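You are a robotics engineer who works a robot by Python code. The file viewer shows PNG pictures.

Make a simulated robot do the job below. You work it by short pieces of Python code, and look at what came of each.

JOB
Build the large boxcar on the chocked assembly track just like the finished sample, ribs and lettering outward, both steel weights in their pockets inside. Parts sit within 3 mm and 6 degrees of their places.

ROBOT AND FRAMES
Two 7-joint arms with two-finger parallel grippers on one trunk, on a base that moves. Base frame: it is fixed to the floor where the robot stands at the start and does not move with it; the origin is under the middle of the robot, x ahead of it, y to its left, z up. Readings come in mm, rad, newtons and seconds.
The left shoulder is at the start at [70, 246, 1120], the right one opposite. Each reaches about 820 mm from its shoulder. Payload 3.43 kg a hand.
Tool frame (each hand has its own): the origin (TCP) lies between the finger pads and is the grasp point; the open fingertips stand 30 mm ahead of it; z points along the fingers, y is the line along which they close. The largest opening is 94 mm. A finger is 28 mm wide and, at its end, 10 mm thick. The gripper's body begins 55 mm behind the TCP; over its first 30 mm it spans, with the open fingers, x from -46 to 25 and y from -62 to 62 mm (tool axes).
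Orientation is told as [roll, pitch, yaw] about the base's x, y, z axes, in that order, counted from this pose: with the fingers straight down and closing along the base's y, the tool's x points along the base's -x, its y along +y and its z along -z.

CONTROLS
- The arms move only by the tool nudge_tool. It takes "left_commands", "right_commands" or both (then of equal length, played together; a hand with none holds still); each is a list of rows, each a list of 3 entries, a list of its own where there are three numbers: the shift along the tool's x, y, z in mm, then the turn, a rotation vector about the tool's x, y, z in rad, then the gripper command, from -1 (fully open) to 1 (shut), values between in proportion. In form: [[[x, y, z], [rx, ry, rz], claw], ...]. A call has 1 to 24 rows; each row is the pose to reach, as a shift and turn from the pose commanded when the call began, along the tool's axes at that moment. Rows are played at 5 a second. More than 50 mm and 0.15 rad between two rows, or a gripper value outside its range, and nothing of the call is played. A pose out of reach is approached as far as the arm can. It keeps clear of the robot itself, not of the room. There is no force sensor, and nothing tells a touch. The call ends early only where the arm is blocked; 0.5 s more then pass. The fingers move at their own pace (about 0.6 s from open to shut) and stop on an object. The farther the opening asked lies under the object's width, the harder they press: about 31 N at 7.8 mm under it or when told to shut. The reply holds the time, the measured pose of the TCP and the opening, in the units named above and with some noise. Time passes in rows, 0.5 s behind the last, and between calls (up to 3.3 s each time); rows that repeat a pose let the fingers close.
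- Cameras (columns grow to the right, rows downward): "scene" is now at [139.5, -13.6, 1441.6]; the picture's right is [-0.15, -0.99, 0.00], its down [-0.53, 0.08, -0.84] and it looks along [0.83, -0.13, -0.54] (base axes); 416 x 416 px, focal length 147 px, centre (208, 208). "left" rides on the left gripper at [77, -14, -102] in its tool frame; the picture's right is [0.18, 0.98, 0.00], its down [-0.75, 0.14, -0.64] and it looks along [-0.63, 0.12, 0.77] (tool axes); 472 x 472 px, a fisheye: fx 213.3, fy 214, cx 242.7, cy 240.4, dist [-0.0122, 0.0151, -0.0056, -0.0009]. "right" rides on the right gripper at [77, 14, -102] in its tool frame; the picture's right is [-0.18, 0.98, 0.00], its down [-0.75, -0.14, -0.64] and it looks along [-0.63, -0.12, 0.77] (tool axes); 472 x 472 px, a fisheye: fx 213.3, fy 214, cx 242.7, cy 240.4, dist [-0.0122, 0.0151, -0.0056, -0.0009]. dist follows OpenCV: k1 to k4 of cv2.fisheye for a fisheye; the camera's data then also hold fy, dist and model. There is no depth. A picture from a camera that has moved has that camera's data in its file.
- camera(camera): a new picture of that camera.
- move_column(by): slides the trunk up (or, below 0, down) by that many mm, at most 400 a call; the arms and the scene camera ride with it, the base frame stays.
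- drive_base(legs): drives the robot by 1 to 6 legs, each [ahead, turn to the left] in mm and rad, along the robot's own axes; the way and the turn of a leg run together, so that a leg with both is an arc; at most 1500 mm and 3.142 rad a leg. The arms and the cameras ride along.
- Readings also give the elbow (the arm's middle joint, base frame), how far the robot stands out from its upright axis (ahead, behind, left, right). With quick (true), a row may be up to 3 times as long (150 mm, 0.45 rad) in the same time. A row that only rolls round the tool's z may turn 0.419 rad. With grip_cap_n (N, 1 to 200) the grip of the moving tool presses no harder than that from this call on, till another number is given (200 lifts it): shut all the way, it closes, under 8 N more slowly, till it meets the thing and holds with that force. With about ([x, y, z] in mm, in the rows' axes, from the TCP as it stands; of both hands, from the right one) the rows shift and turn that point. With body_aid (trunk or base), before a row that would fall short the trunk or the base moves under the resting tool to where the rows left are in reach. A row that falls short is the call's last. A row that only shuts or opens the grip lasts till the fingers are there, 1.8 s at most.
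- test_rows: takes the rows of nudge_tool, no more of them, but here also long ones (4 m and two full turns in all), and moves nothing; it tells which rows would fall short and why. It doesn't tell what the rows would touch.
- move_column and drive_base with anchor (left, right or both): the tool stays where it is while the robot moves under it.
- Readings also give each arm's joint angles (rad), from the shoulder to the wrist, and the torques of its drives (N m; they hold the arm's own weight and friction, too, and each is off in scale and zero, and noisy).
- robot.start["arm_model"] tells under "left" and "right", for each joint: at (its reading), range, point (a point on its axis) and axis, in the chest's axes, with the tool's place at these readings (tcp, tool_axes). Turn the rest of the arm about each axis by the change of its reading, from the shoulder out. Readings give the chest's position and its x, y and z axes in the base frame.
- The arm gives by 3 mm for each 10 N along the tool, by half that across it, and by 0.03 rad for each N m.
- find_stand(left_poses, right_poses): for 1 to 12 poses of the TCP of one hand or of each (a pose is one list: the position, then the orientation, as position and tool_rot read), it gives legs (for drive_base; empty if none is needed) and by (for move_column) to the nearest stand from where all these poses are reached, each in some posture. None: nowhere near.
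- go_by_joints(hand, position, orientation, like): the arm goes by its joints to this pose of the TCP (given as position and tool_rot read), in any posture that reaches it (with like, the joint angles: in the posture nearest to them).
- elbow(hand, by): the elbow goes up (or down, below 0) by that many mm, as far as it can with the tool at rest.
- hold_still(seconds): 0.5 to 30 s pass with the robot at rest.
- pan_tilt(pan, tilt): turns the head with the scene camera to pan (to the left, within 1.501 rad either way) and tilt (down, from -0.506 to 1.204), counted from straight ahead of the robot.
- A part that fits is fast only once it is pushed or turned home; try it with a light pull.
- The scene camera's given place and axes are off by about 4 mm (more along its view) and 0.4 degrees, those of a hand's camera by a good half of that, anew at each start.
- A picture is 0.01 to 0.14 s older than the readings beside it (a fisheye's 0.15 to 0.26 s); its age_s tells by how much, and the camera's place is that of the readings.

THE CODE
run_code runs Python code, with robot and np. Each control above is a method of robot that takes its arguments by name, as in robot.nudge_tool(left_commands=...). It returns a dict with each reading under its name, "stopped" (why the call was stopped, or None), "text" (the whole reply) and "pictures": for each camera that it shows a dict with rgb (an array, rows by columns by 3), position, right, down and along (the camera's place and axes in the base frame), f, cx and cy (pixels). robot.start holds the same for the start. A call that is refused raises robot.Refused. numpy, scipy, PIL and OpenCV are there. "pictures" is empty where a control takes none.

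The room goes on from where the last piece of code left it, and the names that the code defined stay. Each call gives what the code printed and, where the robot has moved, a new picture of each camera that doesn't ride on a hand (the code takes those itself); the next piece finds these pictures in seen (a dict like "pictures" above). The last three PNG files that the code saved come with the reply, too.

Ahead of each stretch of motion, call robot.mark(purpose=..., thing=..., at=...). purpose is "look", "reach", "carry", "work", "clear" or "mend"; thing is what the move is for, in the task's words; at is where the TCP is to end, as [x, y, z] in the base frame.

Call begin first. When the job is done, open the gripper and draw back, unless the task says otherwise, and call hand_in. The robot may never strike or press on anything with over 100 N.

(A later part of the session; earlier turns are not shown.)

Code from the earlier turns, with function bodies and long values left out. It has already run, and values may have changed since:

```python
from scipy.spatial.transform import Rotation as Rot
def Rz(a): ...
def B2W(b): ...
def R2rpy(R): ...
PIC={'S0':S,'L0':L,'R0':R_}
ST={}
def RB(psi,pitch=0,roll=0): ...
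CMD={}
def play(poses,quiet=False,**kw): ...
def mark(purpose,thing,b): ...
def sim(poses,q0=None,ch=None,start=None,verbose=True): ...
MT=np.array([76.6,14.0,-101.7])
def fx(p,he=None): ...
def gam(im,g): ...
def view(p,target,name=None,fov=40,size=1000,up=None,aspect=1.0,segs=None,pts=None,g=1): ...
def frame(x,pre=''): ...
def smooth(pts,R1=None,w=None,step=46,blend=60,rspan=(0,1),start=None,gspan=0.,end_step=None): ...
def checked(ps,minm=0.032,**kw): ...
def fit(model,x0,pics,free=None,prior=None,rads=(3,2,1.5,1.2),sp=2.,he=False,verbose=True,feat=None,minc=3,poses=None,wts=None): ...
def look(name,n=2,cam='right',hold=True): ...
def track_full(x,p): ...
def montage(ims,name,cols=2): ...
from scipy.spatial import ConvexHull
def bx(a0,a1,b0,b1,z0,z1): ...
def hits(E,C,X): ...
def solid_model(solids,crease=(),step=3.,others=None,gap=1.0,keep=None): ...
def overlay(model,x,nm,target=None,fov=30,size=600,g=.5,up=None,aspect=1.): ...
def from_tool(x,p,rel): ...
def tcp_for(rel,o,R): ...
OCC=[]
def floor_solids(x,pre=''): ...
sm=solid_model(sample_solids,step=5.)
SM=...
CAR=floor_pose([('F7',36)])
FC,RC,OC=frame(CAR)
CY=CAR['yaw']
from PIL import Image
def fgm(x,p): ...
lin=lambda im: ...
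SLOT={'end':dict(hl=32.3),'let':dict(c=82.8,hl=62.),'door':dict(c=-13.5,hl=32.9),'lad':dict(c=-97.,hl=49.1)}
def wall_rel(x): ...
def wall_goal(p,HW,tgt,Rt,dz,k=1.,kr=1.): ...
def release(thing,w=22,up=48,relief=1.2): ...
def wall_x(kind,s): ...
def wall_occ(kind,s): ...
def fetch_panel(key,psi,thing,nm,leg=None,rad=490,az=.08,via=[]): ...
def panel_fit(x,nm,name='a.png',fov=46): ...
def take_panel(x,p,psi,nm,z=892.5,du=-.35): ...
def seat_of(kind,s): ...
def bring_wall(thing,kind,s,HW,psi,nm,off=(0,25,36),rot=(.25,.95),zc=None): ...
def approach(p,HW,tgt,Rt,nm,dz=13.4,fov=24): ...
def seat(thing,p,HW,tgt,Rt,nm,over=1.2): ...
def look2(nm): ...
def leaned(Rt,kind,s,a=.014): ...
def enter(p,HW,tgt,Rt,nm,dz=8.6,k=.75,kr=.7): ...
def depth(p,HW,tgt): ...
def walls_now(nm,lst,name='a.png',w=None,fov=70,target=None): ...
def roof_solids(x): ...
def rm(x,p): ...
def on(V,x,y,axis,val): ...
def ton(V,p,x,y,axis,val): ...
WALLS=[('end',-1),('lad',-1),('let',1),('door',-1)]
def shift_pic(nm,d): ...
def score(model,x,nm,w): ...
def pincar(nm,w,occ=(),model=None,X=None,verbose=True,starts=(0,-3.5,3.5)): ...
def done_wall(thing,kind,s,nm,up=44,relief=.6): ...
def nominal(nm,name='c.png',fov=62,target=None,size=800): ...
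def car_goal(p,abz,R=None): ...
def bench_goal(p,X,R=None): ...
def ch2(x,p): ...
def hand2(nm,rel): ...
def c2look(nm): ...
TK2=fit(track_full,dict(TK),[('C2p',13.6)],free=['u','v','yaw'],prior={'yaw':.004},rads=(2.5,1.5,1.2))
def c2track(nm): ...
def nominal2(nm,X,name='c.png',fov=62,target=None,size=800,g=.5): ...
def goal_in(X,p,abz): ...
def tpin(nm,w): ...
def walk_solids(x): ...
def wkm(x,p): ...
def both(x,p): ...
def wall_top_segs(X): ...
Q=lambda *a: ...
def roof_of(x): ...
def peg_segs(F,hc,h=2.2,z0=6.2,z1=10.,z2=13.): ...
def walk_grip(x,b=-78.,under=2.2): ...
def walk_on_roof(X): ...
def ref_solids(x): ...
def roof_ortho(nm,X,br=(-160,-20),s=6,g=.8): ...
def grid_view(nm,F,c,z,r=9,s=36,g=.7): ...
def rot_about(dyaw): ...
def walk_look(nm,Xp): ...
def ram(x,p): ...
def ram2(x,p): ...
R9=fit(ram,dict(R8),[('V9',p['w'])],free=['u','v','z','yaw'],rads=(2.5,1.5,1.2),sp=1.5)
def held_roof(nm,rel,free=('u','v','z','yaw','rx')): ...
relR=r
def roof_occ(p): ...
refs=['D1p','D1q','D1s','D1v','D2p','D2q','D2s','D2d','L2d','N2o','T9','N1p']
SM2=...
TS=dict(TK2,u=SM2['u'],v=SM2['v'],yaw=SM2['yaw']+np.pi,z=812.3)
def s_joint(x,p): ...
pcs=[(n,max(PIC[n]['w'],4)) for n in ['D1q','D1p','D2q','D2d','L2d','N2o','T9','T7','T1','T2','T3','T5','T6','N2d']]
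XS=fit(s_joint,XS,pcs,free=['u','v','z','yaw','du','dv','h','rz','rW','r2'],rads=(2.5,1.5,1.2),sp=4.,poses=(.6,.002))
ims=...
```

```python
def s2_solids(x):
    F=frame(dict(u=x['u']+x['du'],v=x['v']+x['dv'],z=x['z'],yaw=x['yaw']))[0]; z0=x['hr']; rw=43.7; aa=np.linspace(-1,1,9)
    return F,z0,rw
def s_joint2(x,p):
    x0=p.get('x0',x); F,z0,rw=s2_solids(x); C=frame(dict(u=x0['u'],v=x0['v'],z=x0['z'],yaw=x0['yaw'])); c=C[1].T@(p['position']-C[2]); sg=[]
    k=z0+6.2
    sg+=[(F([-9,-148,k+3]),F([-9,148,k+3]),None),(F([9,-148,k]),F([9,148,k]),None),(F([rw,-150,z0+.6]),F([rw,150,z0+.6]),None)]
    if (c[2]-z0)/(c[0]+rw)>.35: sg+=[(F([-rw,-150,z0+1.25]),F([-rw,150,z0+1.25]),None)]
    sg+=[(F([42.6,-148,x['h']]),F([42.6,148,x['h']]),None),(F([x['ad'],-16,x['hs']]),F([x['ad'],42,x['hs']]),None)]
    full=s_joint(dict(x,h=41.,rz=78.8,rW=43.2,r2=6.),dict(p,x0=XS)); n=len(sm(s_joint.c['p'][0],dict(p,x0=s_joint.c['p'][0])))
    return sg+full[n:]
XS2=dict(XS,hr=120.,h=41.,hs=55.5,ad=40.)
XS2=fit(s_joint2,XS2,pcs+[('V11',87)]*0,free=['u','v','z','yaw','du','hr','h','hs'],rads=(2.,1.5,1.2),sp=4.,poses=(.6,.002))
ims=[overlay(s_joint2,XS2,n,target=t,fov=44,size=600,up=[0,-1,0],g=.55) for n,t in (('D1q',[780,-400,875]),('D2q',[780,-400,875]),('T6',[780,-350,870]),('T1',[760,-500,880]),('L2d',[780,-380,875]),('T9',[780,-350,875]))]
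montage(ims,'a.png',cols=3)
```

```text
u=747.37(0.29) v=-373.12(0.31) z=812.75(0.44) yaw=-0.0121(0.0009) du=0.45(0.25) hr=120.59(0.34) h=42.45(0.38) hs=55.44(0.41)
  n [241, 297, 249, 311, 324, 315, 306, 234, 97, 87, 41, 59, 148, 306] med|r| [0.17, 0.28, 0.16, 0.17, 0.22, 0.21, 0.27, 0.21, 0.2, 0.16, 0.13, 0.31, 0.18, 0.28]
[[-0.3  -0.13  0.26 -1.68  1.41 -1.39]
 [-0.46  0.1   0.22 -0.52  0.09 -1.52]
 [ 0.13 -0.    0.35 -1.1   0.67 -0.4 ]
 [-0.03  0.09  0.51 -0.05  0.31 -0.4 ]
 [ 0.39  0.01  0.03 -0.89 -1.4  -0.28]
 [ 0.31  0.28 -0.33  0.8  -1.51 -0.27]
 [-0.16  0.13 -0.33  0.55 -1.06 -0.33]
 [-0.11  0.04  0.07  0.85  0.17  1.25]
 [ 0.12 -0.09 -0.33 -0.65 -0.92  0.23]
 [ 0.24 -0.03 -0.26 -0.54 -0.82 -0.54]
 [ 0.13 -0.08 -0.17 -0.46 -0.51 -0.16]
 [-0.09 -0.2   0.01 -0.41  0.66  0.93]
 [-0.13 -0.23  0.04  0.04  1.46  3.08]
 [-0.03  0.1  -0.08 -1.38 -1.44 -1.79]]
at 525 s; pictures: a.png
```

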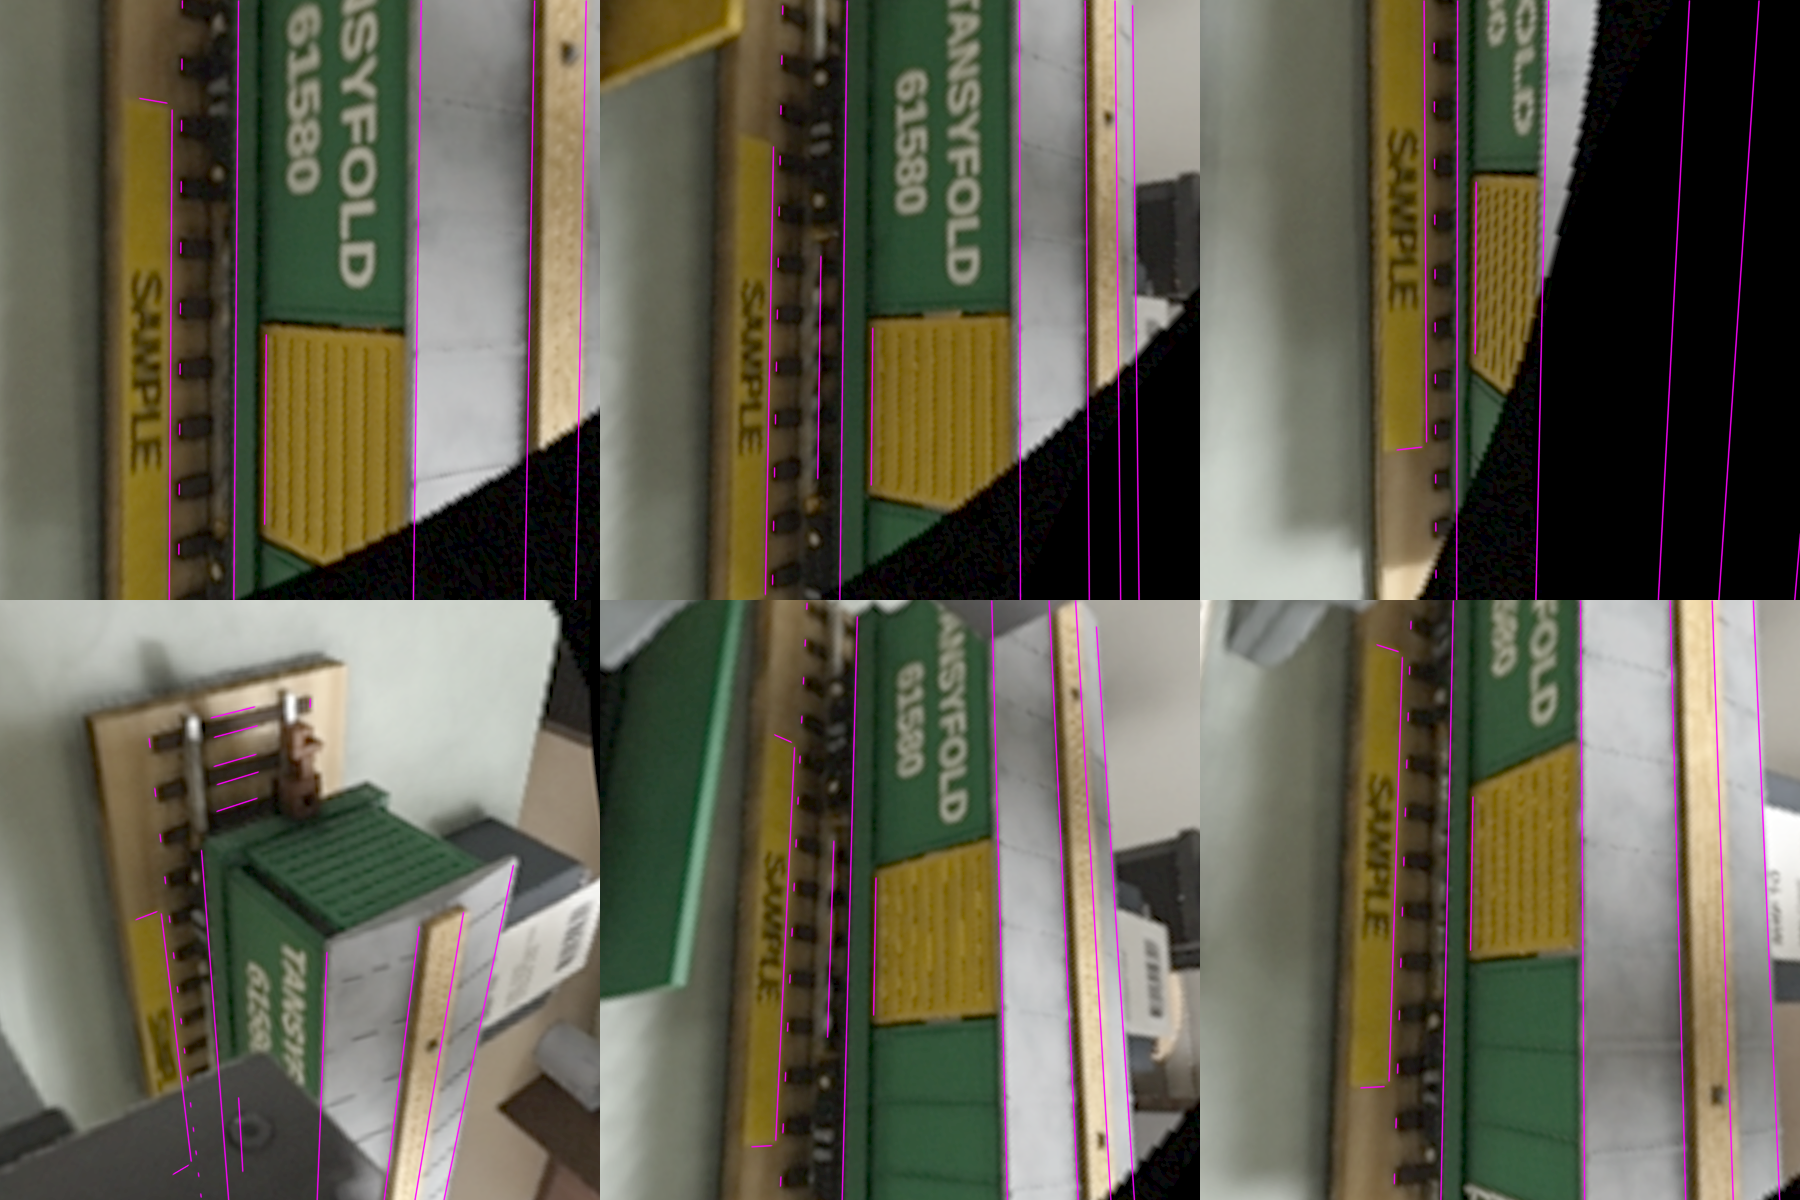

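```python
def s_ref(x,p):
    F=frame(dict(u=x['u']+x['du'],v=x['v']+x['dv'],z=x['z'],yaw=x['yaw']))[0]
    return s_joint(x,p)+[(F([40.3,x['e0'],60]),F([40.3,x['e0'],110]),None),(F([40.3,x['e1'],60]),F([40.3,x['e1'],110]),None)]
XS=dict(XS,e0=-18.7,e1=45.7)
XS=fit(s_ref,XS,pcs[:8]+[('D1v',4),('D2s',4)],free=['u','v','z','yaw','du','dv','h','rz','rW','r2','e0','e1'],rads=(2.,1.5,1.2),sp=3.,poses=(.5,.002))
def apply_dp(nm,d):
    p=PIC[nm]; Q=Rot.from_rotvec(B2W(d[3:])).as_matrix(); p['position']=p['position']+B2W(d[:3])
    for k in('right','down','along'): p[k]=Q@p[k]
def by_model(nm,model,X,occ,w=87.5,poses=(3.,.003),rads=(3,2,1.5,1.2),apply=False):
    OCC[:]=occ; fit(model,X,[(nm,w)],free=[],rads=rads,sp=2.5,poses=poses,verbose=False); OCC.clear(); d=fit.dp[0].copy()
    keep=dict(PIC[nm]); apply_dp(nm,d); q=fx(nm)
    if not apply: PIC[nm].update(keep)
    print(nm,'dp',d*[1,1,1,1e3,1e3,1e3],'tcp in car',RC.T@(q['pt']-OC),'rpy',(R2rpy(q['Rt'])-[0,0,CY-np.pi/2])*1e3); return q
def car_solids(x):
    F=frame(x)[0]; out=floor_solids(x)
    for k,s in WALLS:
        hb=SLOT[k]['hl']-.7
        V=bx(-hb,hb,s*147.3-1.5,s*147.3+1.5,14,78.3) if k=='end' else bx(s*38.25-1.5,s*38.25+1.5,-s*SLOT[k]['c']-hb,-s*SLOT[k]['c']+hb,14,78.3)
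        out.append((F(V),None if (k,s)==('let',-1) else 'y' if k=='door' else 'g'))
    for s in(-1,1): out.append((F(bx(-11.9,11.9,s*41.8-24.8,s*41.8+24.8,4.5,18.5)),None))
    return out
carm=solid_model(car_solids,crease=('b',))
p=fx('V11'); occ=roof_occ(p)
q1=by_model('V11',s_ref,XS,occ); q2=by_model('V11',carm,CAR,occ)
for n in('D1q','D2q','D1v','D2s','T9'):
    print('  was',RC.T@(fx(n)['pt']-OC),(R2rpy(fx(n)['Rt'])-[0,0,CY-np.pi/2])*1e3); by_model(n,s_ref,XS,[],w=max(4,PIC[n]['w']))
q2['name']='V11'; sg=[s[:2] for s in carm(CAR,dict(q2,x0=dict(CAR)))]
q1['name']='V11'; sg1=[s[:2] for s in s_ref(XS,dict(q1,x0=dict(XS)))]
montage([view(q2,FC([20,50,50]),None,56,800,up=-p['Rt'][:,0],g=.5,segs=sg),view(q1,[760,-410,920],None,70,800,up=-p['Rt'][:,0],g=.6,segs=sg1)],'a.png')
```

```text
u=747.04(0.34) v=-373.51(0.33) z=812.12(0.43) yaw=-0.0111(0.0010) du=0.31(0.29) dv=1.66(0.30) h=42.36(0.42) rz=78.38(0.17) rW=42.99(0.10) r2=6.02(0.07) e0=-20.25(0.23) e1=44.03(0.27)
  n [257, 308, 252, 330, 327, 321, 316, 243, 233, 180] med|r| [0.1, 0.14, 0.14, 0.12, 0.14, 0.14, 0.17, 0.12, 0.09, 0.15]
[[-0.29 -0.04  0.17 -1.48  1.65 -0.8 ]
 [-0.35 -0.1   0.19 -0.15  0.47 -0.23]
 [ 0.2  -0.03  0.14 -0.75  0.75 -0.1 ]
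 [ 0.1  -0.04  0.35 -0.03  0.51  0.16]
 [ 0.39  0.21 -0.04  0.   -1.53 -0.66]
 [ 0.3   0.04 -0.27  1.28 -1.66  0.74]
 [-0.27  0.2  -0.6   0.68 -1.16 -0.51]
 [-0.13 -0.17 -0.01  0.76  0.36  2.27]
 [-0.21 -0.15 -0.05 -1.13  1.5   0.05]
 [ 0.27  0.08  0.1  -0.74  0.42 -0.69]]
V11 dp [-0.08 -0.75 -0.13  1.06 -2.41  0.25] tcp in car [-64.35  -5.48 147.74] rpy [ 0.67 -6.55  4.04]
V11 dp [ 1.75 -1.61 -4.2   0.   -1.51 -1.46] tcp in car [-62.67  -6.27 143.76] rpy [-0.14 -7.68  2.33]
  was [-37.22 -13.48 101.84] [-7.25  4.62  9.51]
D1q dp [-0.34  0.06  0.17 -2.06  1.5  -0.63] tcp in car [-37.75 -13.67 102.2 ] rpy [-8.57  2.44  8.87]
  was [ 38.19  13.54 104.95] [15.76  2.47  0.63]
D2q dp [ 0.5  -0.12  0.13 -0.46  1.44 -0.44] tcp in car [ 38.53  13.41 105.14] rpy [14.37  1.89  0.19]
  was [-36.6  -14.78  87.76] [-12.51   2.46   5.81]
D1v dp [-0.17 -0.11 -0.1  -1.52  1.78  0.23] tcp in car [-36.91 -15.09  87.81] rpy [-14.15   0.79   6.03]
  was [37.83 13.36 90.4 ] [12.82  5.26  8.2 ]
D2s dp [ 0.72  0.1   0.11 -0.74  1.27 -0.84] tcp in car [38.36 13.44 90.59] rpy [11.62  4.42  7.35]
  was [-25.84  82.79 145.09] [-3.76  2.45 13.29]
T9 dp [-0.79  0.49 -0.87 -0.42 -2.02  0.25] tcp in car [-26.44  83.18 144.21] rpy [-1.71  2.19 13.54]
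at 525 s; pictures: a.png
```

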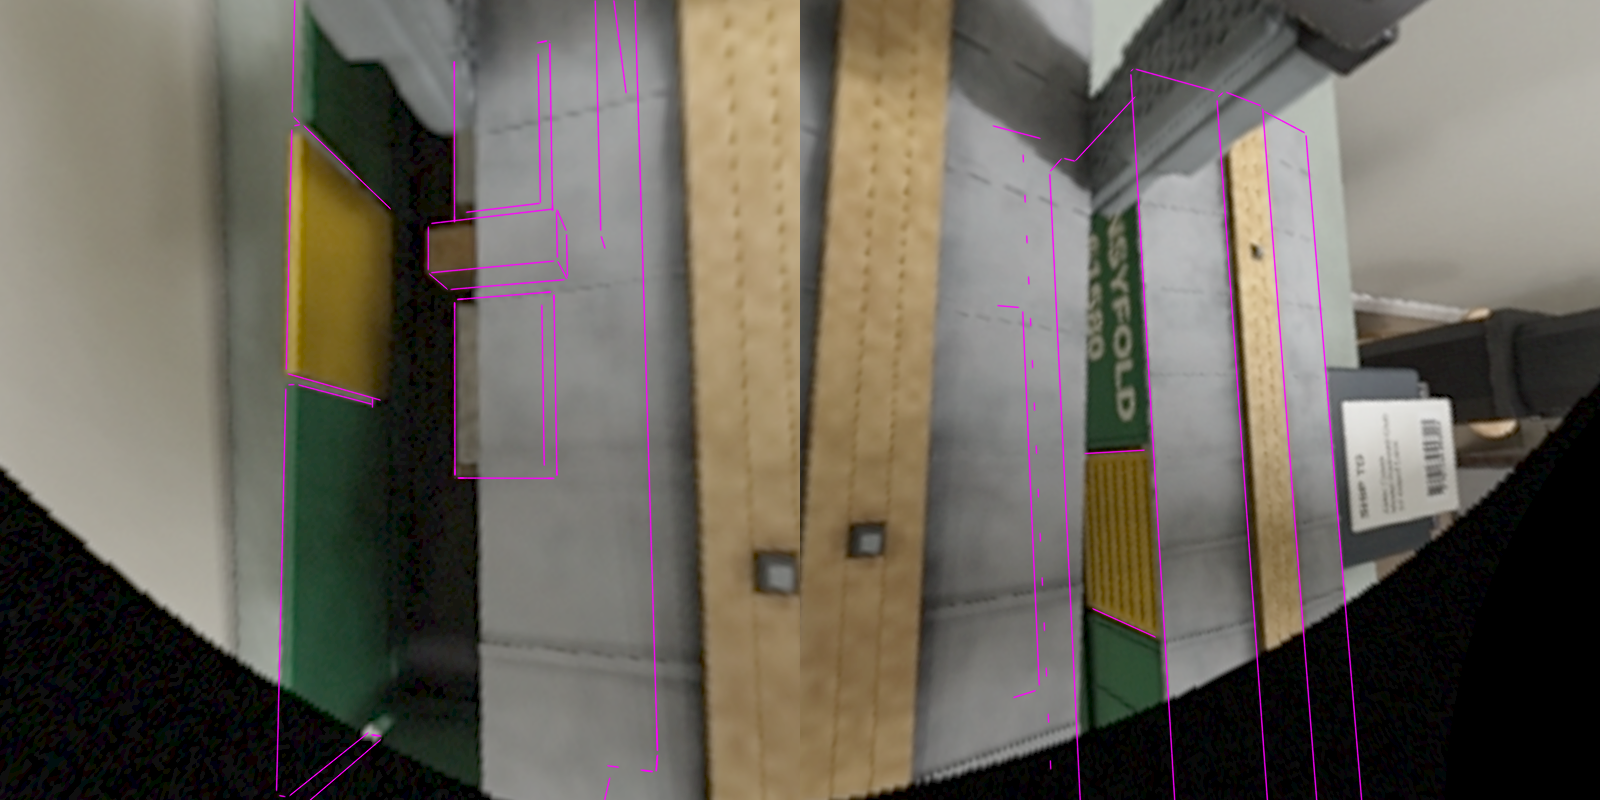

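```python
def car_and_sample(x,p):
    return s_ref(XS,dict(p,x0=XS))+carm(CAR,dict(p,x0=CAR))
q=by_model('V11',car_and_sample,dict(u=0),occ,apply=True)
p=fx('V11')
def roof_pose(delta,zn,th,db=0.):
    "delta: sideways offset of the plug's near lower edge; zn: its height; th: near side low"
    R=RC@Rot.from_rotvec([0,-th,0]).as_matrix(); o=FC([-36+delta,db,zn])-R@np.array([-36,0,-7.2]); return tcp_for(relR,o,R)
def roof_report(q,rel=None):
    F,R,o=frame(from_tool(R9,q,rel or relR))
    for lab,a in(('near',-36),('far',36)):
        print(lab,'plug edge',[np.round(RC.T@(F([a,b,-7.2])-OC)-[a,b,0],1).tolist() for b in(-145,0,145)])
roof_report(p)
pg,Rt=roof_pose(4,83.5,.09); g,Rg=bench_goal(p,pg,Rt); print(RC.T@(pg-OC))
mark('carry','roof',roof_pose(0,72,0)[0])
ps=smooth([g+[0,0,17],g],Rg,step=20,blend=12,end_step=7,rspan=(.1,.75))
for s_ in ps: print(RC.T@(s_[0]-OC))
checked(ps)
def roof_look(nm):
    p=look(nm); OCC.clear(); x,r=held_roof(nm,relR); q=by_model(nm,s_ref,XS,roof_occ(p),apply=True); roof_report(q,r); print(ST['right_joint torques'])
    q['name']=nm; sg=[s[:2] for s in s_ref(XS,dict(q,x0=dict(XS)))]
    view(q,q['pt']+[-45,40,-50],'a.png',108,1200,up=-q['Rt'][:,0],g=.6,segs=sg,aspect=.75); return q
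p=roof_look('V12')
```

```text
V11 dp [-0.26 -1.13 -0.52  1.78 -1.92 -1.61] tcp in car [-64.7   -5.79 147.3 ] rpy [ 0.12 -5.88  2.18]
near plug edge [[-64.6, -5.2, 113.8], [-65.0, -5.2, 113.3], [-65.4, -5.2, 112.9]]
far plug edge [[-64.6, -5.0, 113.6], [-65.0, -5.0, 113.1], [-65.4, -5.0, 112.7]]
[  0.98  -0.78 120.7 ]
[-45.49  -1.84 145.31]
[-26.74  -0.41 142.57]
[ -8.02   1.02 139.73]
[  1.44   1.74 130.17]
[  1.45   1.74 121.45]
t 526.3 tcp [ 937.84 -472.66  972.9 ] err [ 0.86 -1.58 -0.21] rot err(mrad) [-8.44  3.02  5.56] open 87.5 q [ 0.13  2.19  0.94  1.47  0.83 -0.9   1.1 ] chest [ 217.04 -328.6  1219.3 ]
V12 tcp [ 938.32 -472.67  974.31] rpy [   93.54    -7.68 -1661.  ] off cmd [ 1.35 -1.59  1.2 ] [-7.18  2.37  4.56] blend [-0.37 -0.07 -0.91] w 87.5
u=940.58(0.07) v=-472.13(0.26) z=947.66(0.20) yaw=-0.0895(0.0009) rx=-0.0062(0.0027)
  n [177] med|r| [0.11]
roof in tool [ 0.95 -0.3  26.73] change [ 0.1  -0.04 -0.15] [-1.18  0.   -0.18]
V12 dp [-0.93  0.44 -0.65  0.22  0.89  1.27] tcp in car [  1.98   0.65 121.99] rpy [92.63 -7.55  2.34]
near plug edge [[5.4, 1.2, 85.8], [5.0, 1.2, 84.9], [4.5, 1.2, 84.1]]
far plug edge [[5.1, 1.5, 92.3], [4.7, 1.5, 91.4], [4.2, 1.5, 90.5]]
[-4.96, 22.91, -2.75, -3.78, 0.13, -0.01, 0.0]
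at 527 s; pictures: scene, a.png
```

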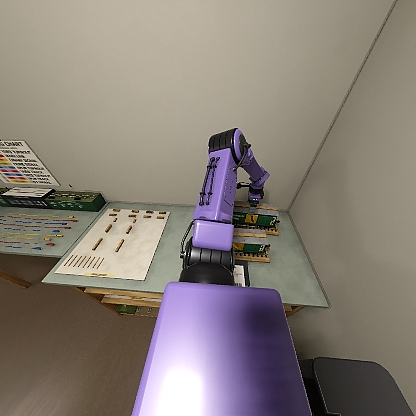

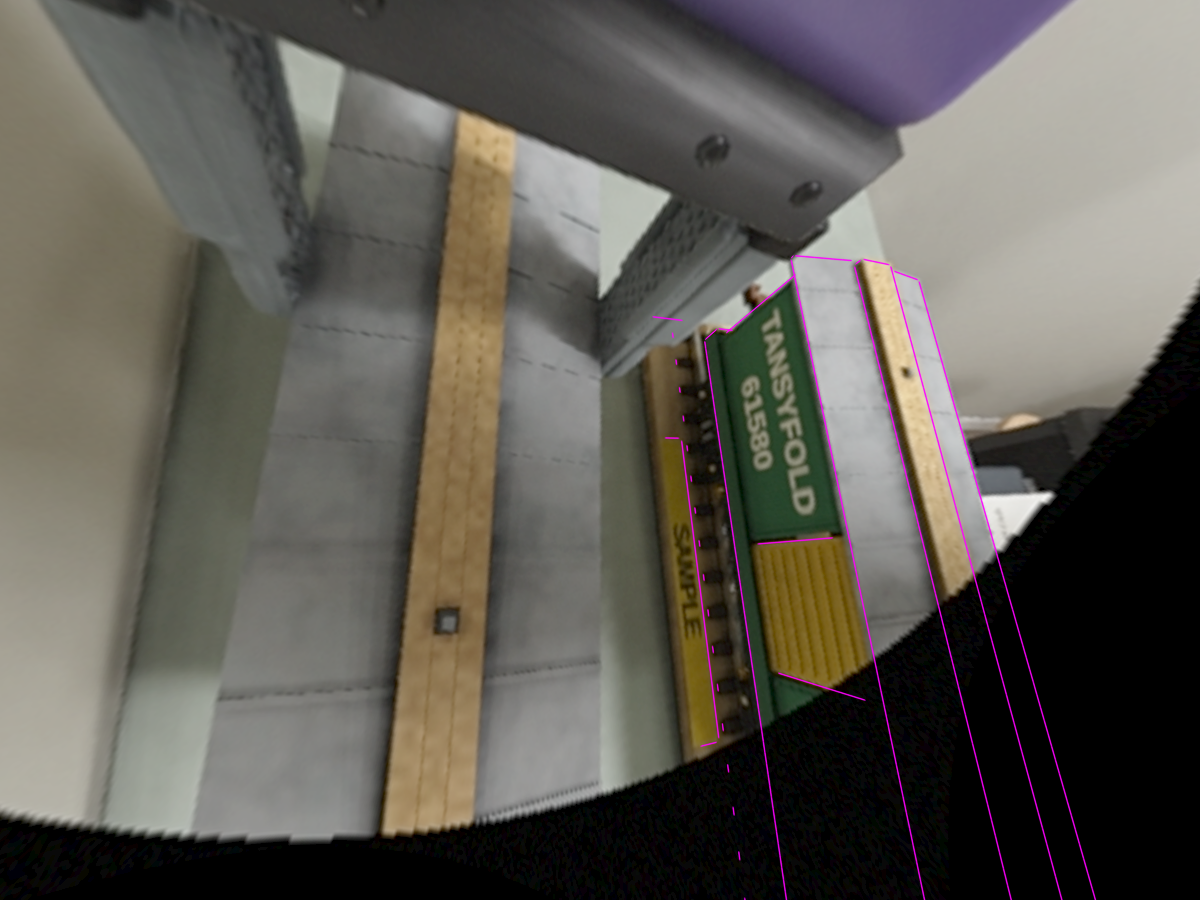

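```python
def roof_go(p,delta,zn,th,db=0.,step=2.5,k=1.):
    pg,Rt=roof_pose(delta,zn,th,db); g,Rg=bench_goal(p,pg,Rt); print('move',RC.T@(g-CMD['p']),RC.T@Rot.from_matrix(Rg@CMD['R'].T).as_rotvec()*1000); return g,Rg
g,Rg=roof_go(p,4.2,75.4,.09)
mid=g+[0,0,6.]
checked(smooth([mid,g],Rg,step=2.6,blend=1,rspan=(0,.4)))
p=roof_look('V13')
```

```text
move [-0.8  -1.43 -9.39] [ 4.86  0.06 -3.07]
t 528.0 tcp [ 936.93 -474.44  962.8 ] err [ 0.89 -2.01 -0.92] rot err(mrad) [-2.95  6.45  6.66] open 87.5 q [ 0.16  2.17  0.92  1.45  0.84 -0.89  1.08] chest [ 217.58 -328.2  1219.7 ]
V13 tcp [ 936.82 -474.47  963.41] rpy [   90.37     1.62 -1659.6 ] off cmd [ 0.78 -2.04 -0.31] [-2.47  5.03  9.05] blend [-0.01  0.11 -0.11] w 87.5
u=939.03(0.08) v=-473.69(0.25) z=936.82(0.21) yaw=-0.0884(0.0009) rx=0.0024(0.0027)
  n [176] med|r| [0.11]
roof in tool [ 0.94 -0.28 26.68] change [ 0.08 -0.02 -0.2 ] [-1.89  0.   -0.02]
V13 dp [ 0.09  0.66  0.02 -0.87  0.37 -0.28] tcp in car [  1.59  -1.07 111.84] rpy [90.08  0.72  2.18]
near plug edge [[4.9, -0.2, 74.7], [4.5, -0.2, 74.9], [4.1, -0.2, 75.1]]
far plug edge [[4.6, -0.0, 81.0], [4.2, -0.0, 81.2], [3.8, -0.0, 81.4]]
[-4.95, 22.28, -2.61, -3.87, 0.11, 0.04, 0.0]
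at 529 s; pictures: scene, a.png
```

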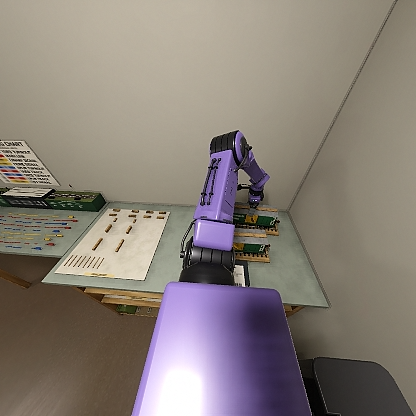

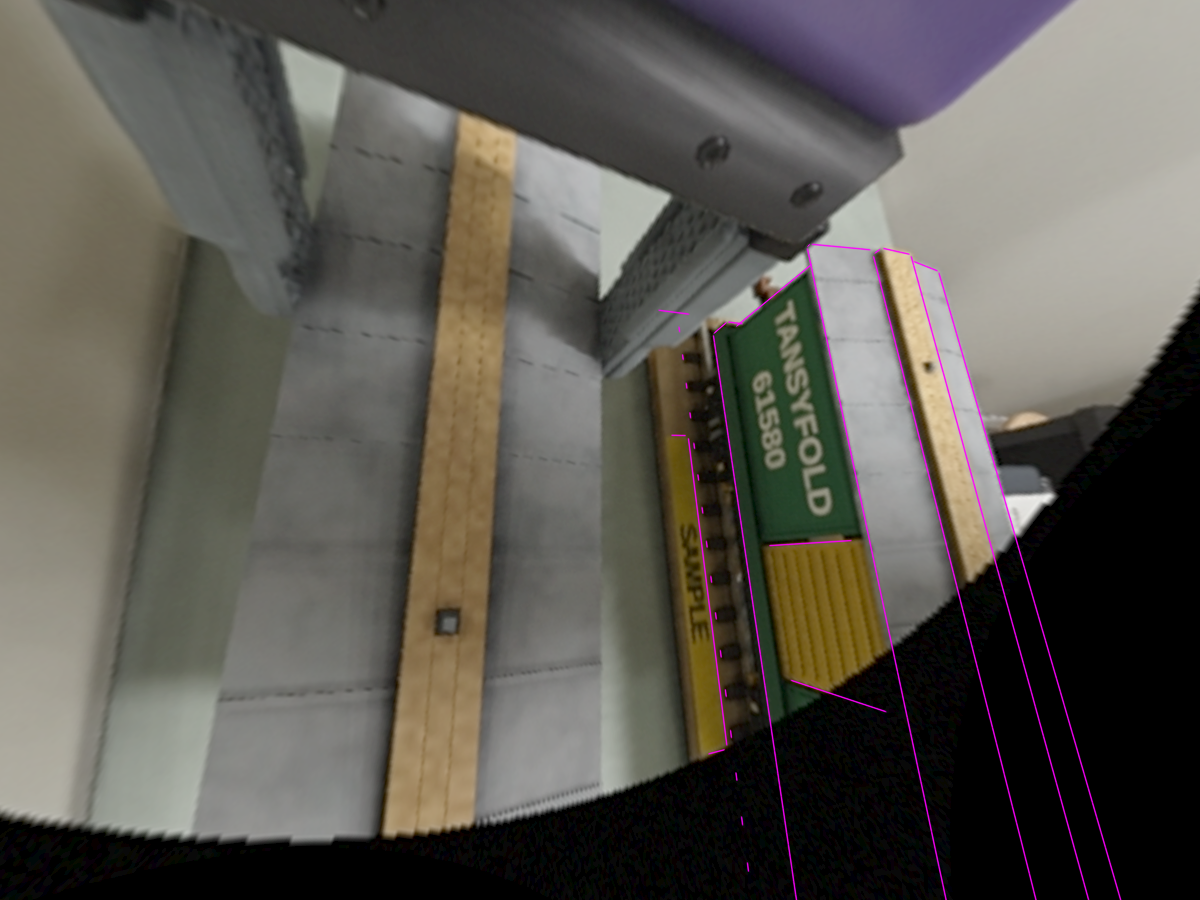

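```python
g,Rg=roof_go(p,.5,75.1,.09)
checked(smooth([g],Rg,step=1.05))
p=roof_look('V14')
```

```text
move [-4.11  0.29  0.46] [-3.41 -2.5  -2.91]
t 529.9 tcp [ 933.   -472.89  962.6 ] err [ 1.03 -1.12 -1.58] rot err(mrad) [-2.28  8.94  2.54] open 87.5 q [ 0.15  2.18  0.92  1.48  0.84 -0.88  1.08] chest [ 217.47 -328.12 1219.7 ]
V14 tcp [ 932.56 -473.1   964.1 ] rpy [   89.66     0.85 -1668.37] off cmd [ 0.59 -1.33 -0.09] [0.48 8.01 3.18] blend [ 0.34  0.19 -0.9 ] w 87.5
u=934.76(0.07) v=-472.33(0.26) z=937.46(0.20) yaw=-0.0971(0.0009) rx=0.0024(0.0027)
  n [174] med|r| [0.1]
roof in tool [ 0.96 -0.29 26.72] change [ 0.11 -0.03 -0.16] [-1.13  0.    0.  ]
V14 dp [-0.3  -0.02  0.18 -0.91  0.45  0.24] tcp in car [ -3.06  -0.82 112.68] rpy [89.29 -0.11 -6.07]
near plug edge [[-1.0, 0.3, 75.5], [-0.2, 0.3, 75.8], [0.6, 0.3, 76.0]]
far plug edge [[-1.3, -0.1, 81.8], [-0.5, -0.1, 82.0], [0.3, -0.1, 82.2]]
[-4.81, 22.4, -2.64, -3.85, 0.12, -0.01, 0.0]
at 530 s; pictures: scene, a.png
```

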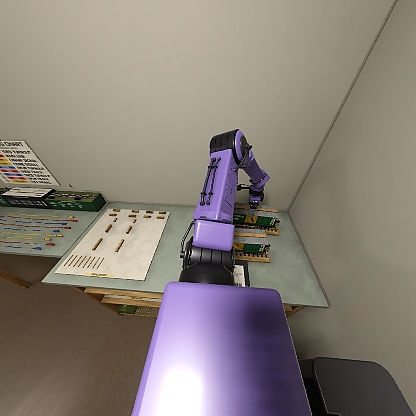

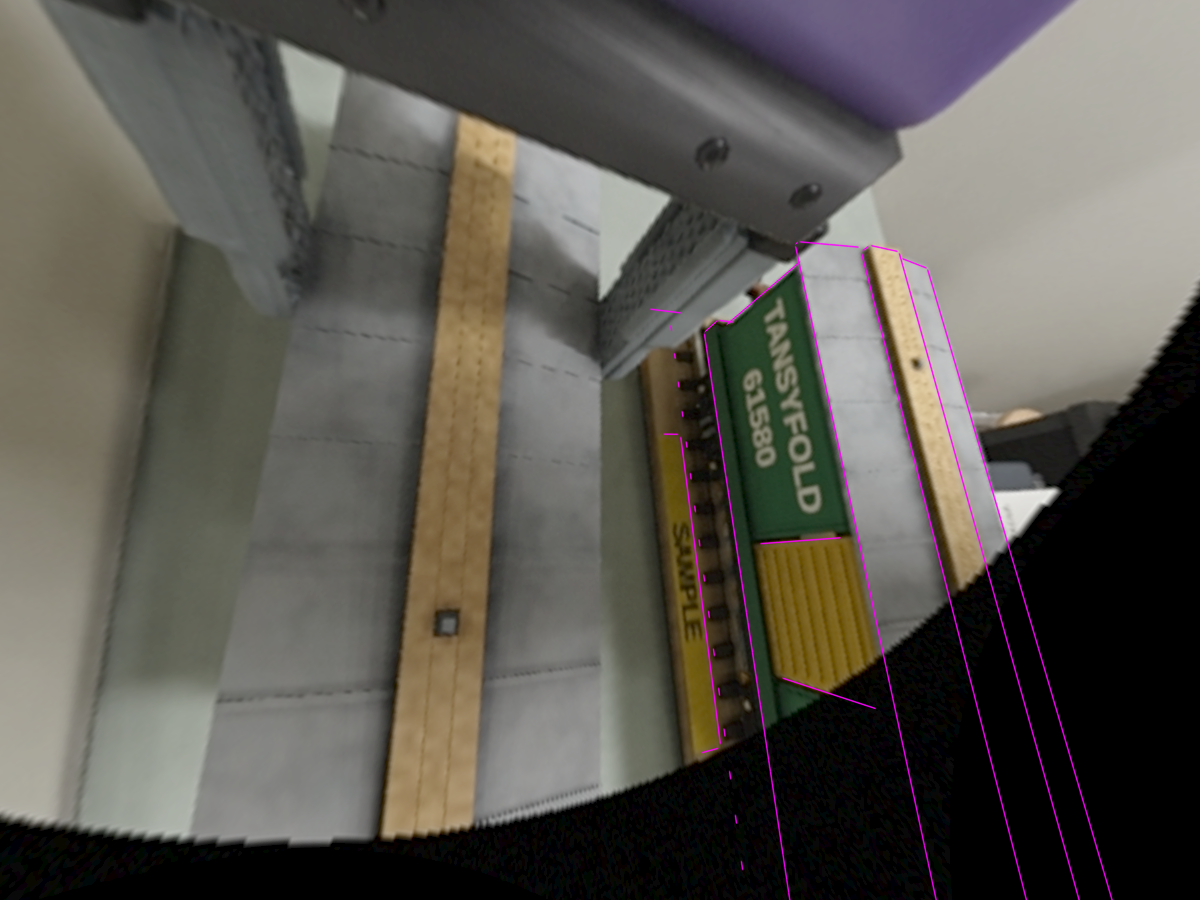

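```python
g,Rg=roof_go(p,0.,75.2,0.)
Rg=Rz(-.003)@Rg
e=Rot.from_matrix(Rg@CMD['R'].T).as_rotvec(); p0,R0_c=CMD['p'].copy(),CMD['R'].copy()
ps=[(p0+(g-p0)*t,Rot.from_rotvec(e*t).as_matrix()@R0_c,1.) for t in np.linspace(0,1,7)[1:]]
checked(ps)
p=roof_look('V15')
```

```text
move [ 3.25  0.04 -3.4 ] [-2.36 86.73  5.46]
t 531.9 tcp [ 935.78 -474.24  962.2 ] err [ 0.56 -2.2   1.42] rot err(mrad) [-6.69  5.65 -0.97] open 87.5 q [ 0.14  2.12  0.91  1.38  0.82 -1.    1.19] chest [ 217.75 -327.97 1219.7 ]
V15 tcp [ 935.75 -473.92  961.91] rpy [    7.74    -8.2  -1669.58] off cmd [ 0.53 -1.89  1.13] [-6.07  3.84 -0.54] blend [-0.06 -0.43  0.99] w 87.5
u=935.75(0.08) v=-473.19(0.25) z=935.22(0.21) yaw=-0.0981(0.0010) rx=-0.0062(0.0027)
  n [177] med|r| [0.11]
roof in tool [ 0.95 -0.28 26.69] change [ 0.1  -0.02 -0.19] [-0.73 -0.    0.14]
V15 dp [ 0.01  0.97 -0.85  0.55  0.44  0.96] tcp in car [  0.44  -0.19 109.36] rpy [ 7.25 -7.69 -6.56]
near plug edge [[-0.5, 0.7, 76.1], [0.4, 0.7, 75.3], [1.2, 0.7, 74.5]]
far plug edge [[-0.5, 0.3, 76.5], [0.4, 0.3, 75.6], [1.2, 0.3, 74.8]]
[-4.61, 23.47, -2.9, -3.79, 0.1, -0.04, 0.01]
at 532 s; pictures: scene, a.png
```

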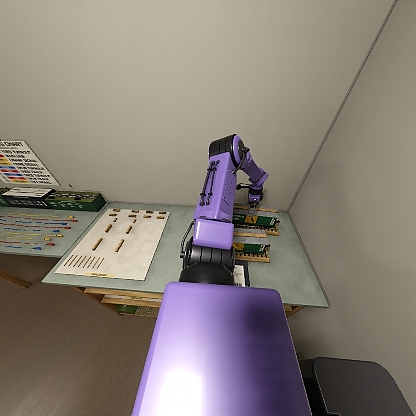

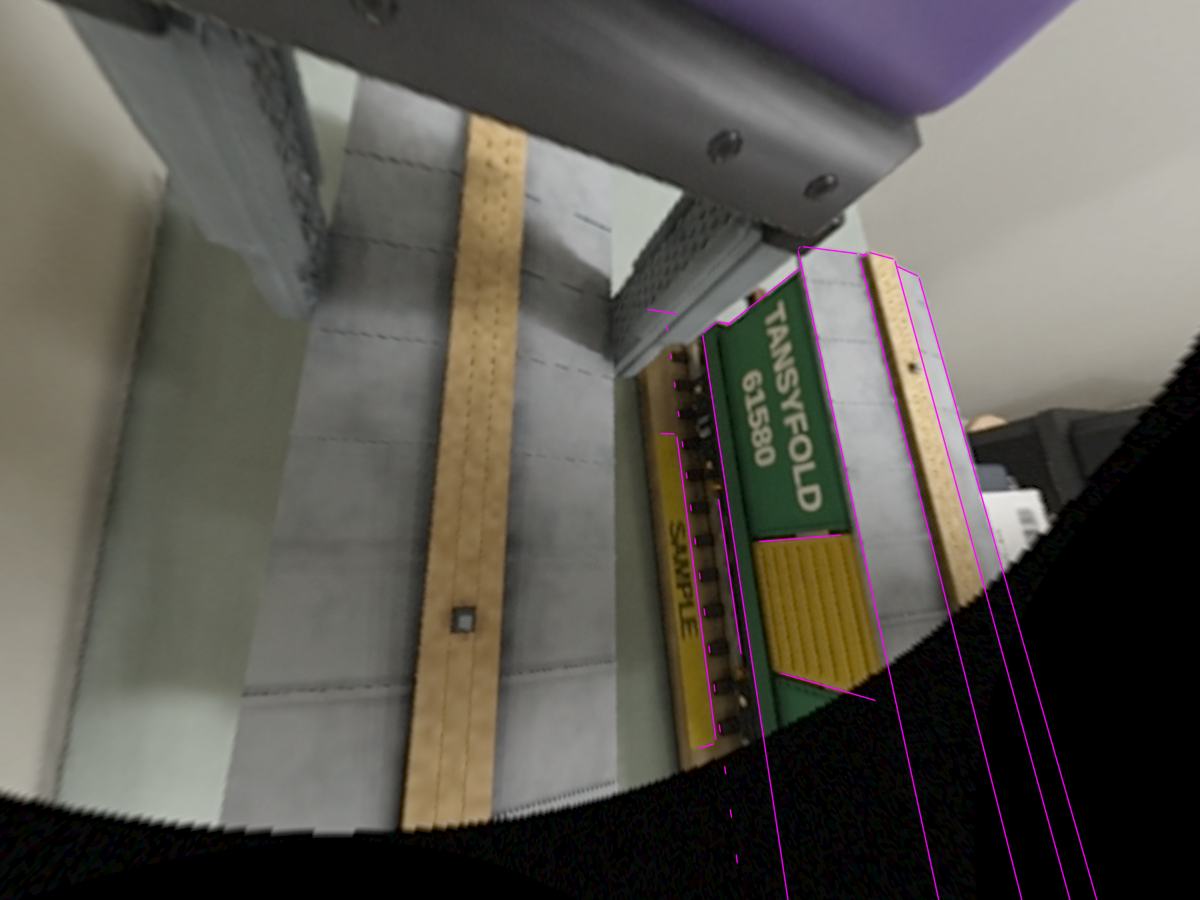

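```python
g,Rg=roof_go(p,0.,71.9,0.)
Rg=Rot.from_rotvec(.65*Rot.from_matrix(Rg@CMD['R'].T).as_rotvec()).as_matrix()@CMD['R']
checked(smooth([g],Rg,step=1.25))
p=roof_look('V16')
```

```text
move [-0.25 -0.59 -3.38] [4.96 4.65 6.05]
t 533.4 tcp [ 934.57 -473.74  957.8 ] err [-0.35 -1.14  0.4 ] rot err(mrad) [-3.14  3.22  5.13] open 87.5 q [ 0.16  2.12  0.9   1.38  0.83 -1.01  1.18] chest [ 217.86 -327.44 1219.  ]
V16 tcp [ 934.45 -473.73  958.89] rpy [    6.12     0.38 -1662.08] off cmd [-0.47 -1.13  1.49] [-0.87  1.89  3.05] blend [ 0.08 -0.32 -0.49] w 87.5
u=934.40(0.08) v=-472.75(0.26) z=932.21(0.21) yaw=-0.0907(0.0010) rx=0.0019(0.0027)
  n [176] med|r| [0.11]
roof in tool [ 0.96 -0.3  26.69] change [ 0.1  -0.04 -0.2 ] [-1.18  0.    0.12]
V16 dp [ 0.32  0.46  0.43 -0.24  1.28  1.02] tcp in car [ -0.59  -0.68 107.7 ] rpy [4.86 0.03 1.  ]
near plug edge [[-0.5, 0.2, 73.5], [-0.7, 0.2, 73.7], [-1.0, 0.2, 74.0]]
far plug edge [[-0.5, 0.3, 73.7], [-0.7, 0.3, 73.9], [-1.0, 0.3, 74.1]]
[-4.27, 20.46, -3.04, -3.07, -0.11, 0.02, -0.03]
at 534 s; pictures: scene, a.png
```

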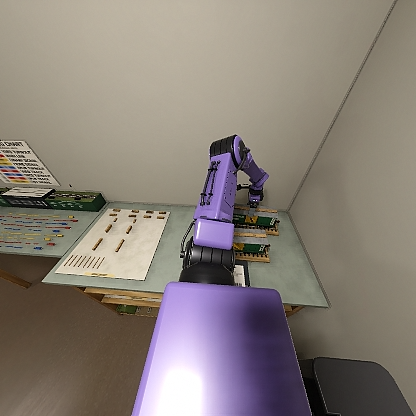

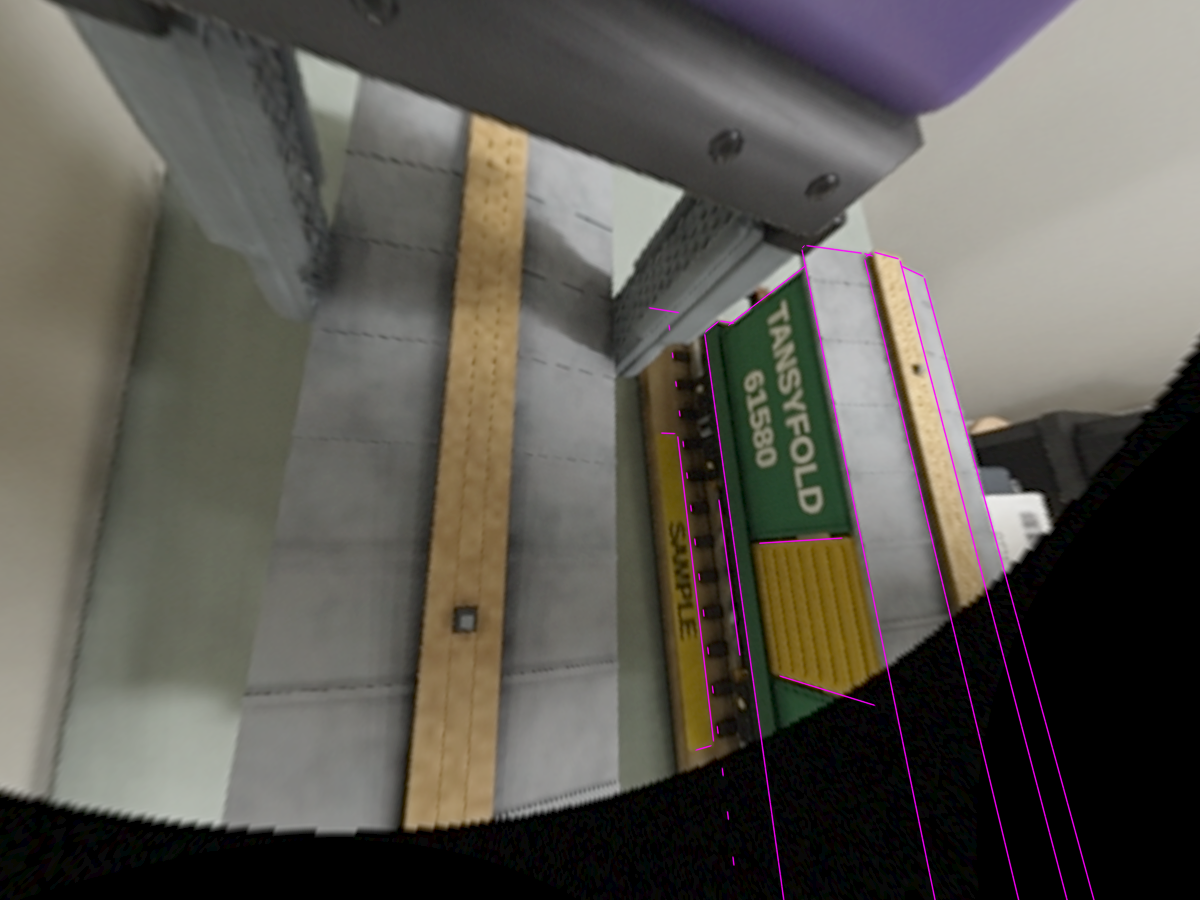

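```python
top=CMD['p']+[0,0,62]
mark('clear','roof',top)
play([(CMD['p']+[0,0,.7],CMD['R'],-1.)]*2)
assert ST['right_gripper_width']>92
checked(smooth([CMD['p']+[0,0,10]],step=5)+smooth([top],step=20,start=(CMD['p']+[0,0,10],CMD['R'],-1.)))
p=look('Z1'); OCC.clear()
RZ=dict(R9,**dict(zip('uvz',FC([-.7,.2,80.8]))),yaw=CY,rx=0.,ry=0.)
q=by_model('Z1',s_ref,XS,[frame(RZ)[0](bx(-45.5,45.5,-154,154,-80,8))],w=94,apply=True)
RZ=fit(ram,RZ,[('Z1',94)],free=['u','v','z','yaw','rx'],rads=(2.5,1.5,1.2),sp=1.5)
print('roof in car',RC.T@(frame(RZ)[2]-OC),RZ['yaw']-CY)
q['name']='Z1'; sg=[s[:2] for s in ram(RZ,dict(q,x0=dict(RZ)))]
view(q,q['pt']+[-30,40,-80],'a.png',104,1300,up=-q['Rt'][:,0],g=.6,segs=sg,aspect=.8);
```

```text
t 534.7 tcp [ 933.   -474.01  958.2 ] err [-1.92 -1.41  0.1 ] rot err(mrad) [-3.14  3.22  3.13] open 93.9 q [ 0.16  2.12  0.9   1.38  0.83 -1.01  1.18] chest [ 218.29 -327.57 1218.9 ]
t 536.3 tcp [ 934.53 -475.26 1020.4 ] err [-0.38 -2.67  1.  ] rot err(mrad) [-4.14  3.31  5.12] open 93.9 q [ 0.08  2.23  0.93  1.4   0.82 -1.13  1.24] chest [ 218.15 -329.12 1220.6 ]
Z1 tcp [ 934.51 -474.83 1021.07] rpy [    6.57     0.93 -1660.81] off cmd [-0.41 -2.23  1.67] [-0.37  1.39  4.32] blend [-0.11 -0.25  0.13] w 93.9
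Z1 dp [-0.56  0.4  -0.76  0.37 -0.88  0.63] tcp in car [ -1.12  -1.82 168.6 ] rpy [7.41 1.38 1.88]
u=934.40(0.06) v=-472.48(0.37) z=933.47(0.21) yaw=-0.0888(0.0007) rx=0.0013(0.0026)
  n [350] med|r| [0.11]
roof in car [-0.98  0.12 81.81] 0.002436681357833259
at 537 s; pictures: scene, a.png
```

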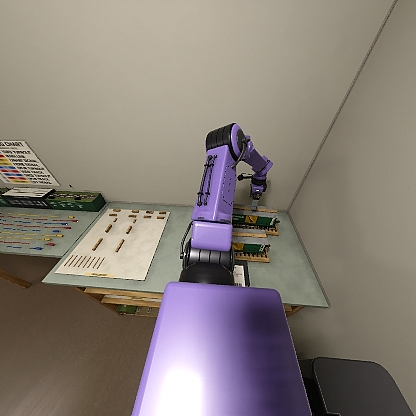

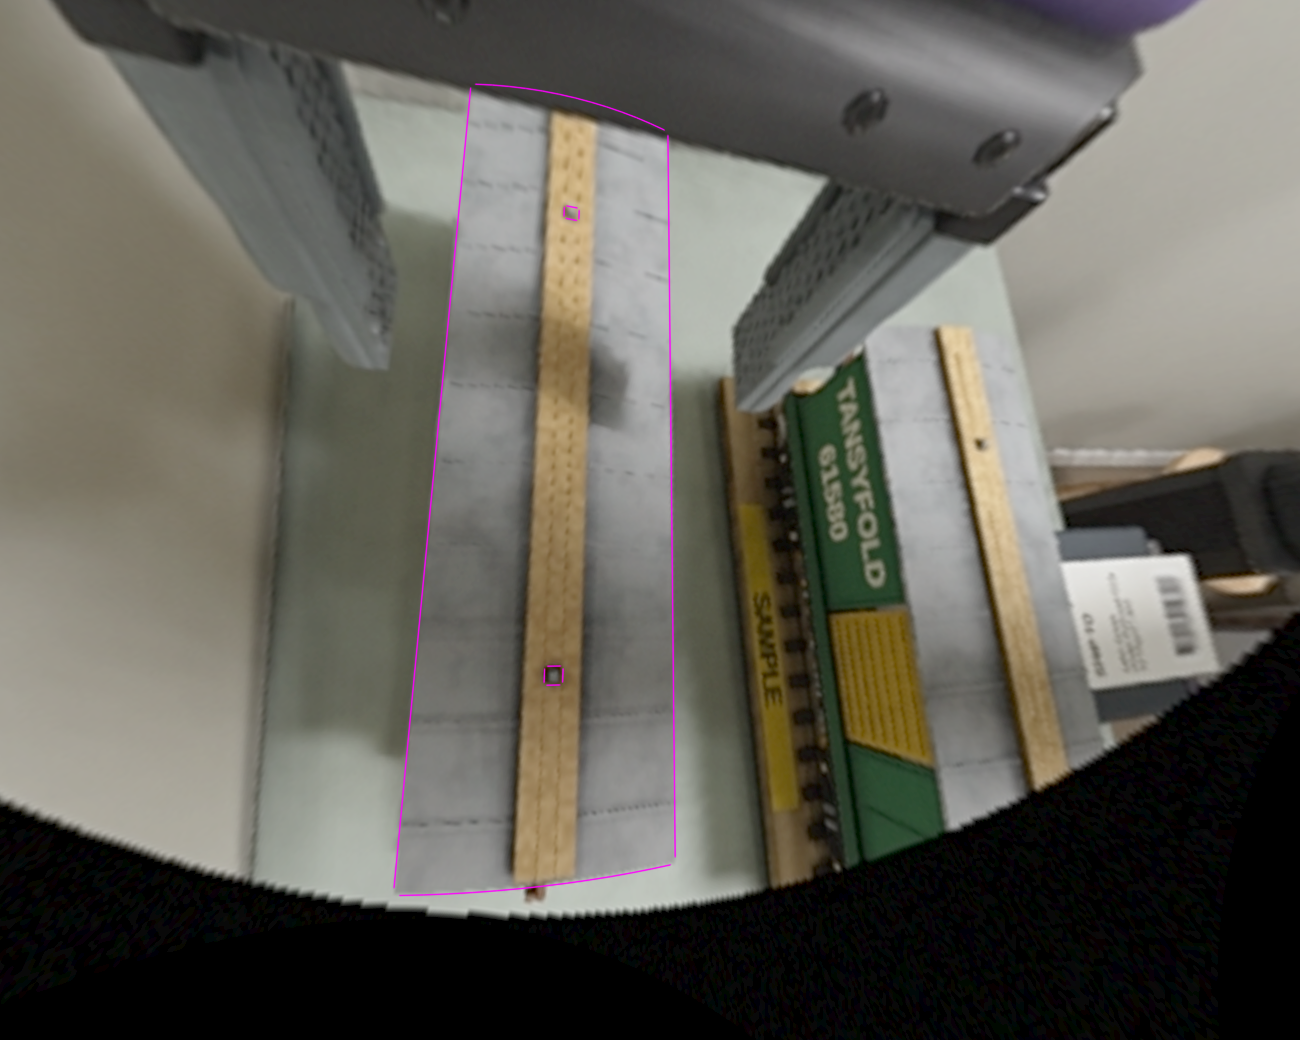

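```python
g=FC([-62,225,104]); Rg=RB(CY-np.pi/2,pitch=.4)
ps=smooth([FC([-45,200,160]),g],Rg,step=42,blend=45,end_step=16)
for s_ in ps: print(RC.T@(s_[0]-OC),RC.T@(s_[0]+30*s_[1][:,2]-OC))
print('camera',RC.T@(g+Rg@MT-OC)); o=sim(ps)
```

```text
[ -9.4   40.2  166.18] [ -9.2   38.35 136.24]
[-18.35  80.36 164.63] [-18.18  76.62 134.86]
[-27.29 120.51 163.08] [-27.17 114.91 133.61]
[-36.26 160.66 161.39] [-36.18 153.2  132.33]
[-46.75 198.14 149.64] [-46.7  188.87 121.11]
[-56.46 216.85 122.25] [-56.44 206.06  94.26]
[-62. 225. 104.] [-62.   213.32  76.37]
camera [-48.   335.16 167.84]
sim end q [-0.85  2.5   1.93  1.71  0.57 -0.87  1.91] elbow [ 661.86  -92.94 1353.7 ] min elbow z 1354 max err 0.0 min margin 0.06
at 537 s; pictures: none, as the robot has not moved
```

```python
g=FC([-60,220,104]); Rg=RB(CY-np.pi/2,pitch=.37)
ps=smooth([FC([-45,198,160]),g],Rg,step=42,blend=45,end_step=16)
mark('clear','boxcar',g); checked(ps)
p=look('Z2',n=4)
view(p,FC([0,120,30]),'a.png',60,1300,up=[0,0,1],g=.55,aspect=1.0)
Image.fromarray(gam(PIC['Z2']['rgb'],.7)).resize((944,944),Image.LANCZOS).save('b.png')
```

```text
t 538.8 tcp [ 893.27 -250.    953.7 ] err [-2.39 -1.87 -1.96] rot err(mrad) [-6.97  0.63  3.06] open 93.9 q [-0.78  2.47  1.91  1.73  0.51 -0.83  1.9 ] chest [ 217.52 -329.03 1218.8 ]
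Z2 tcp [ 894.56 -250.13  954.73] rpy [   -0.41  -373.41 -1660.34] off cmd [-1.1  -2.   -0.94] [-3.36  0.69  1.57] blend [-1.08  0.07 -0.53] w 93.9
at 539 s; pictures: scene, a.png, b.png
```

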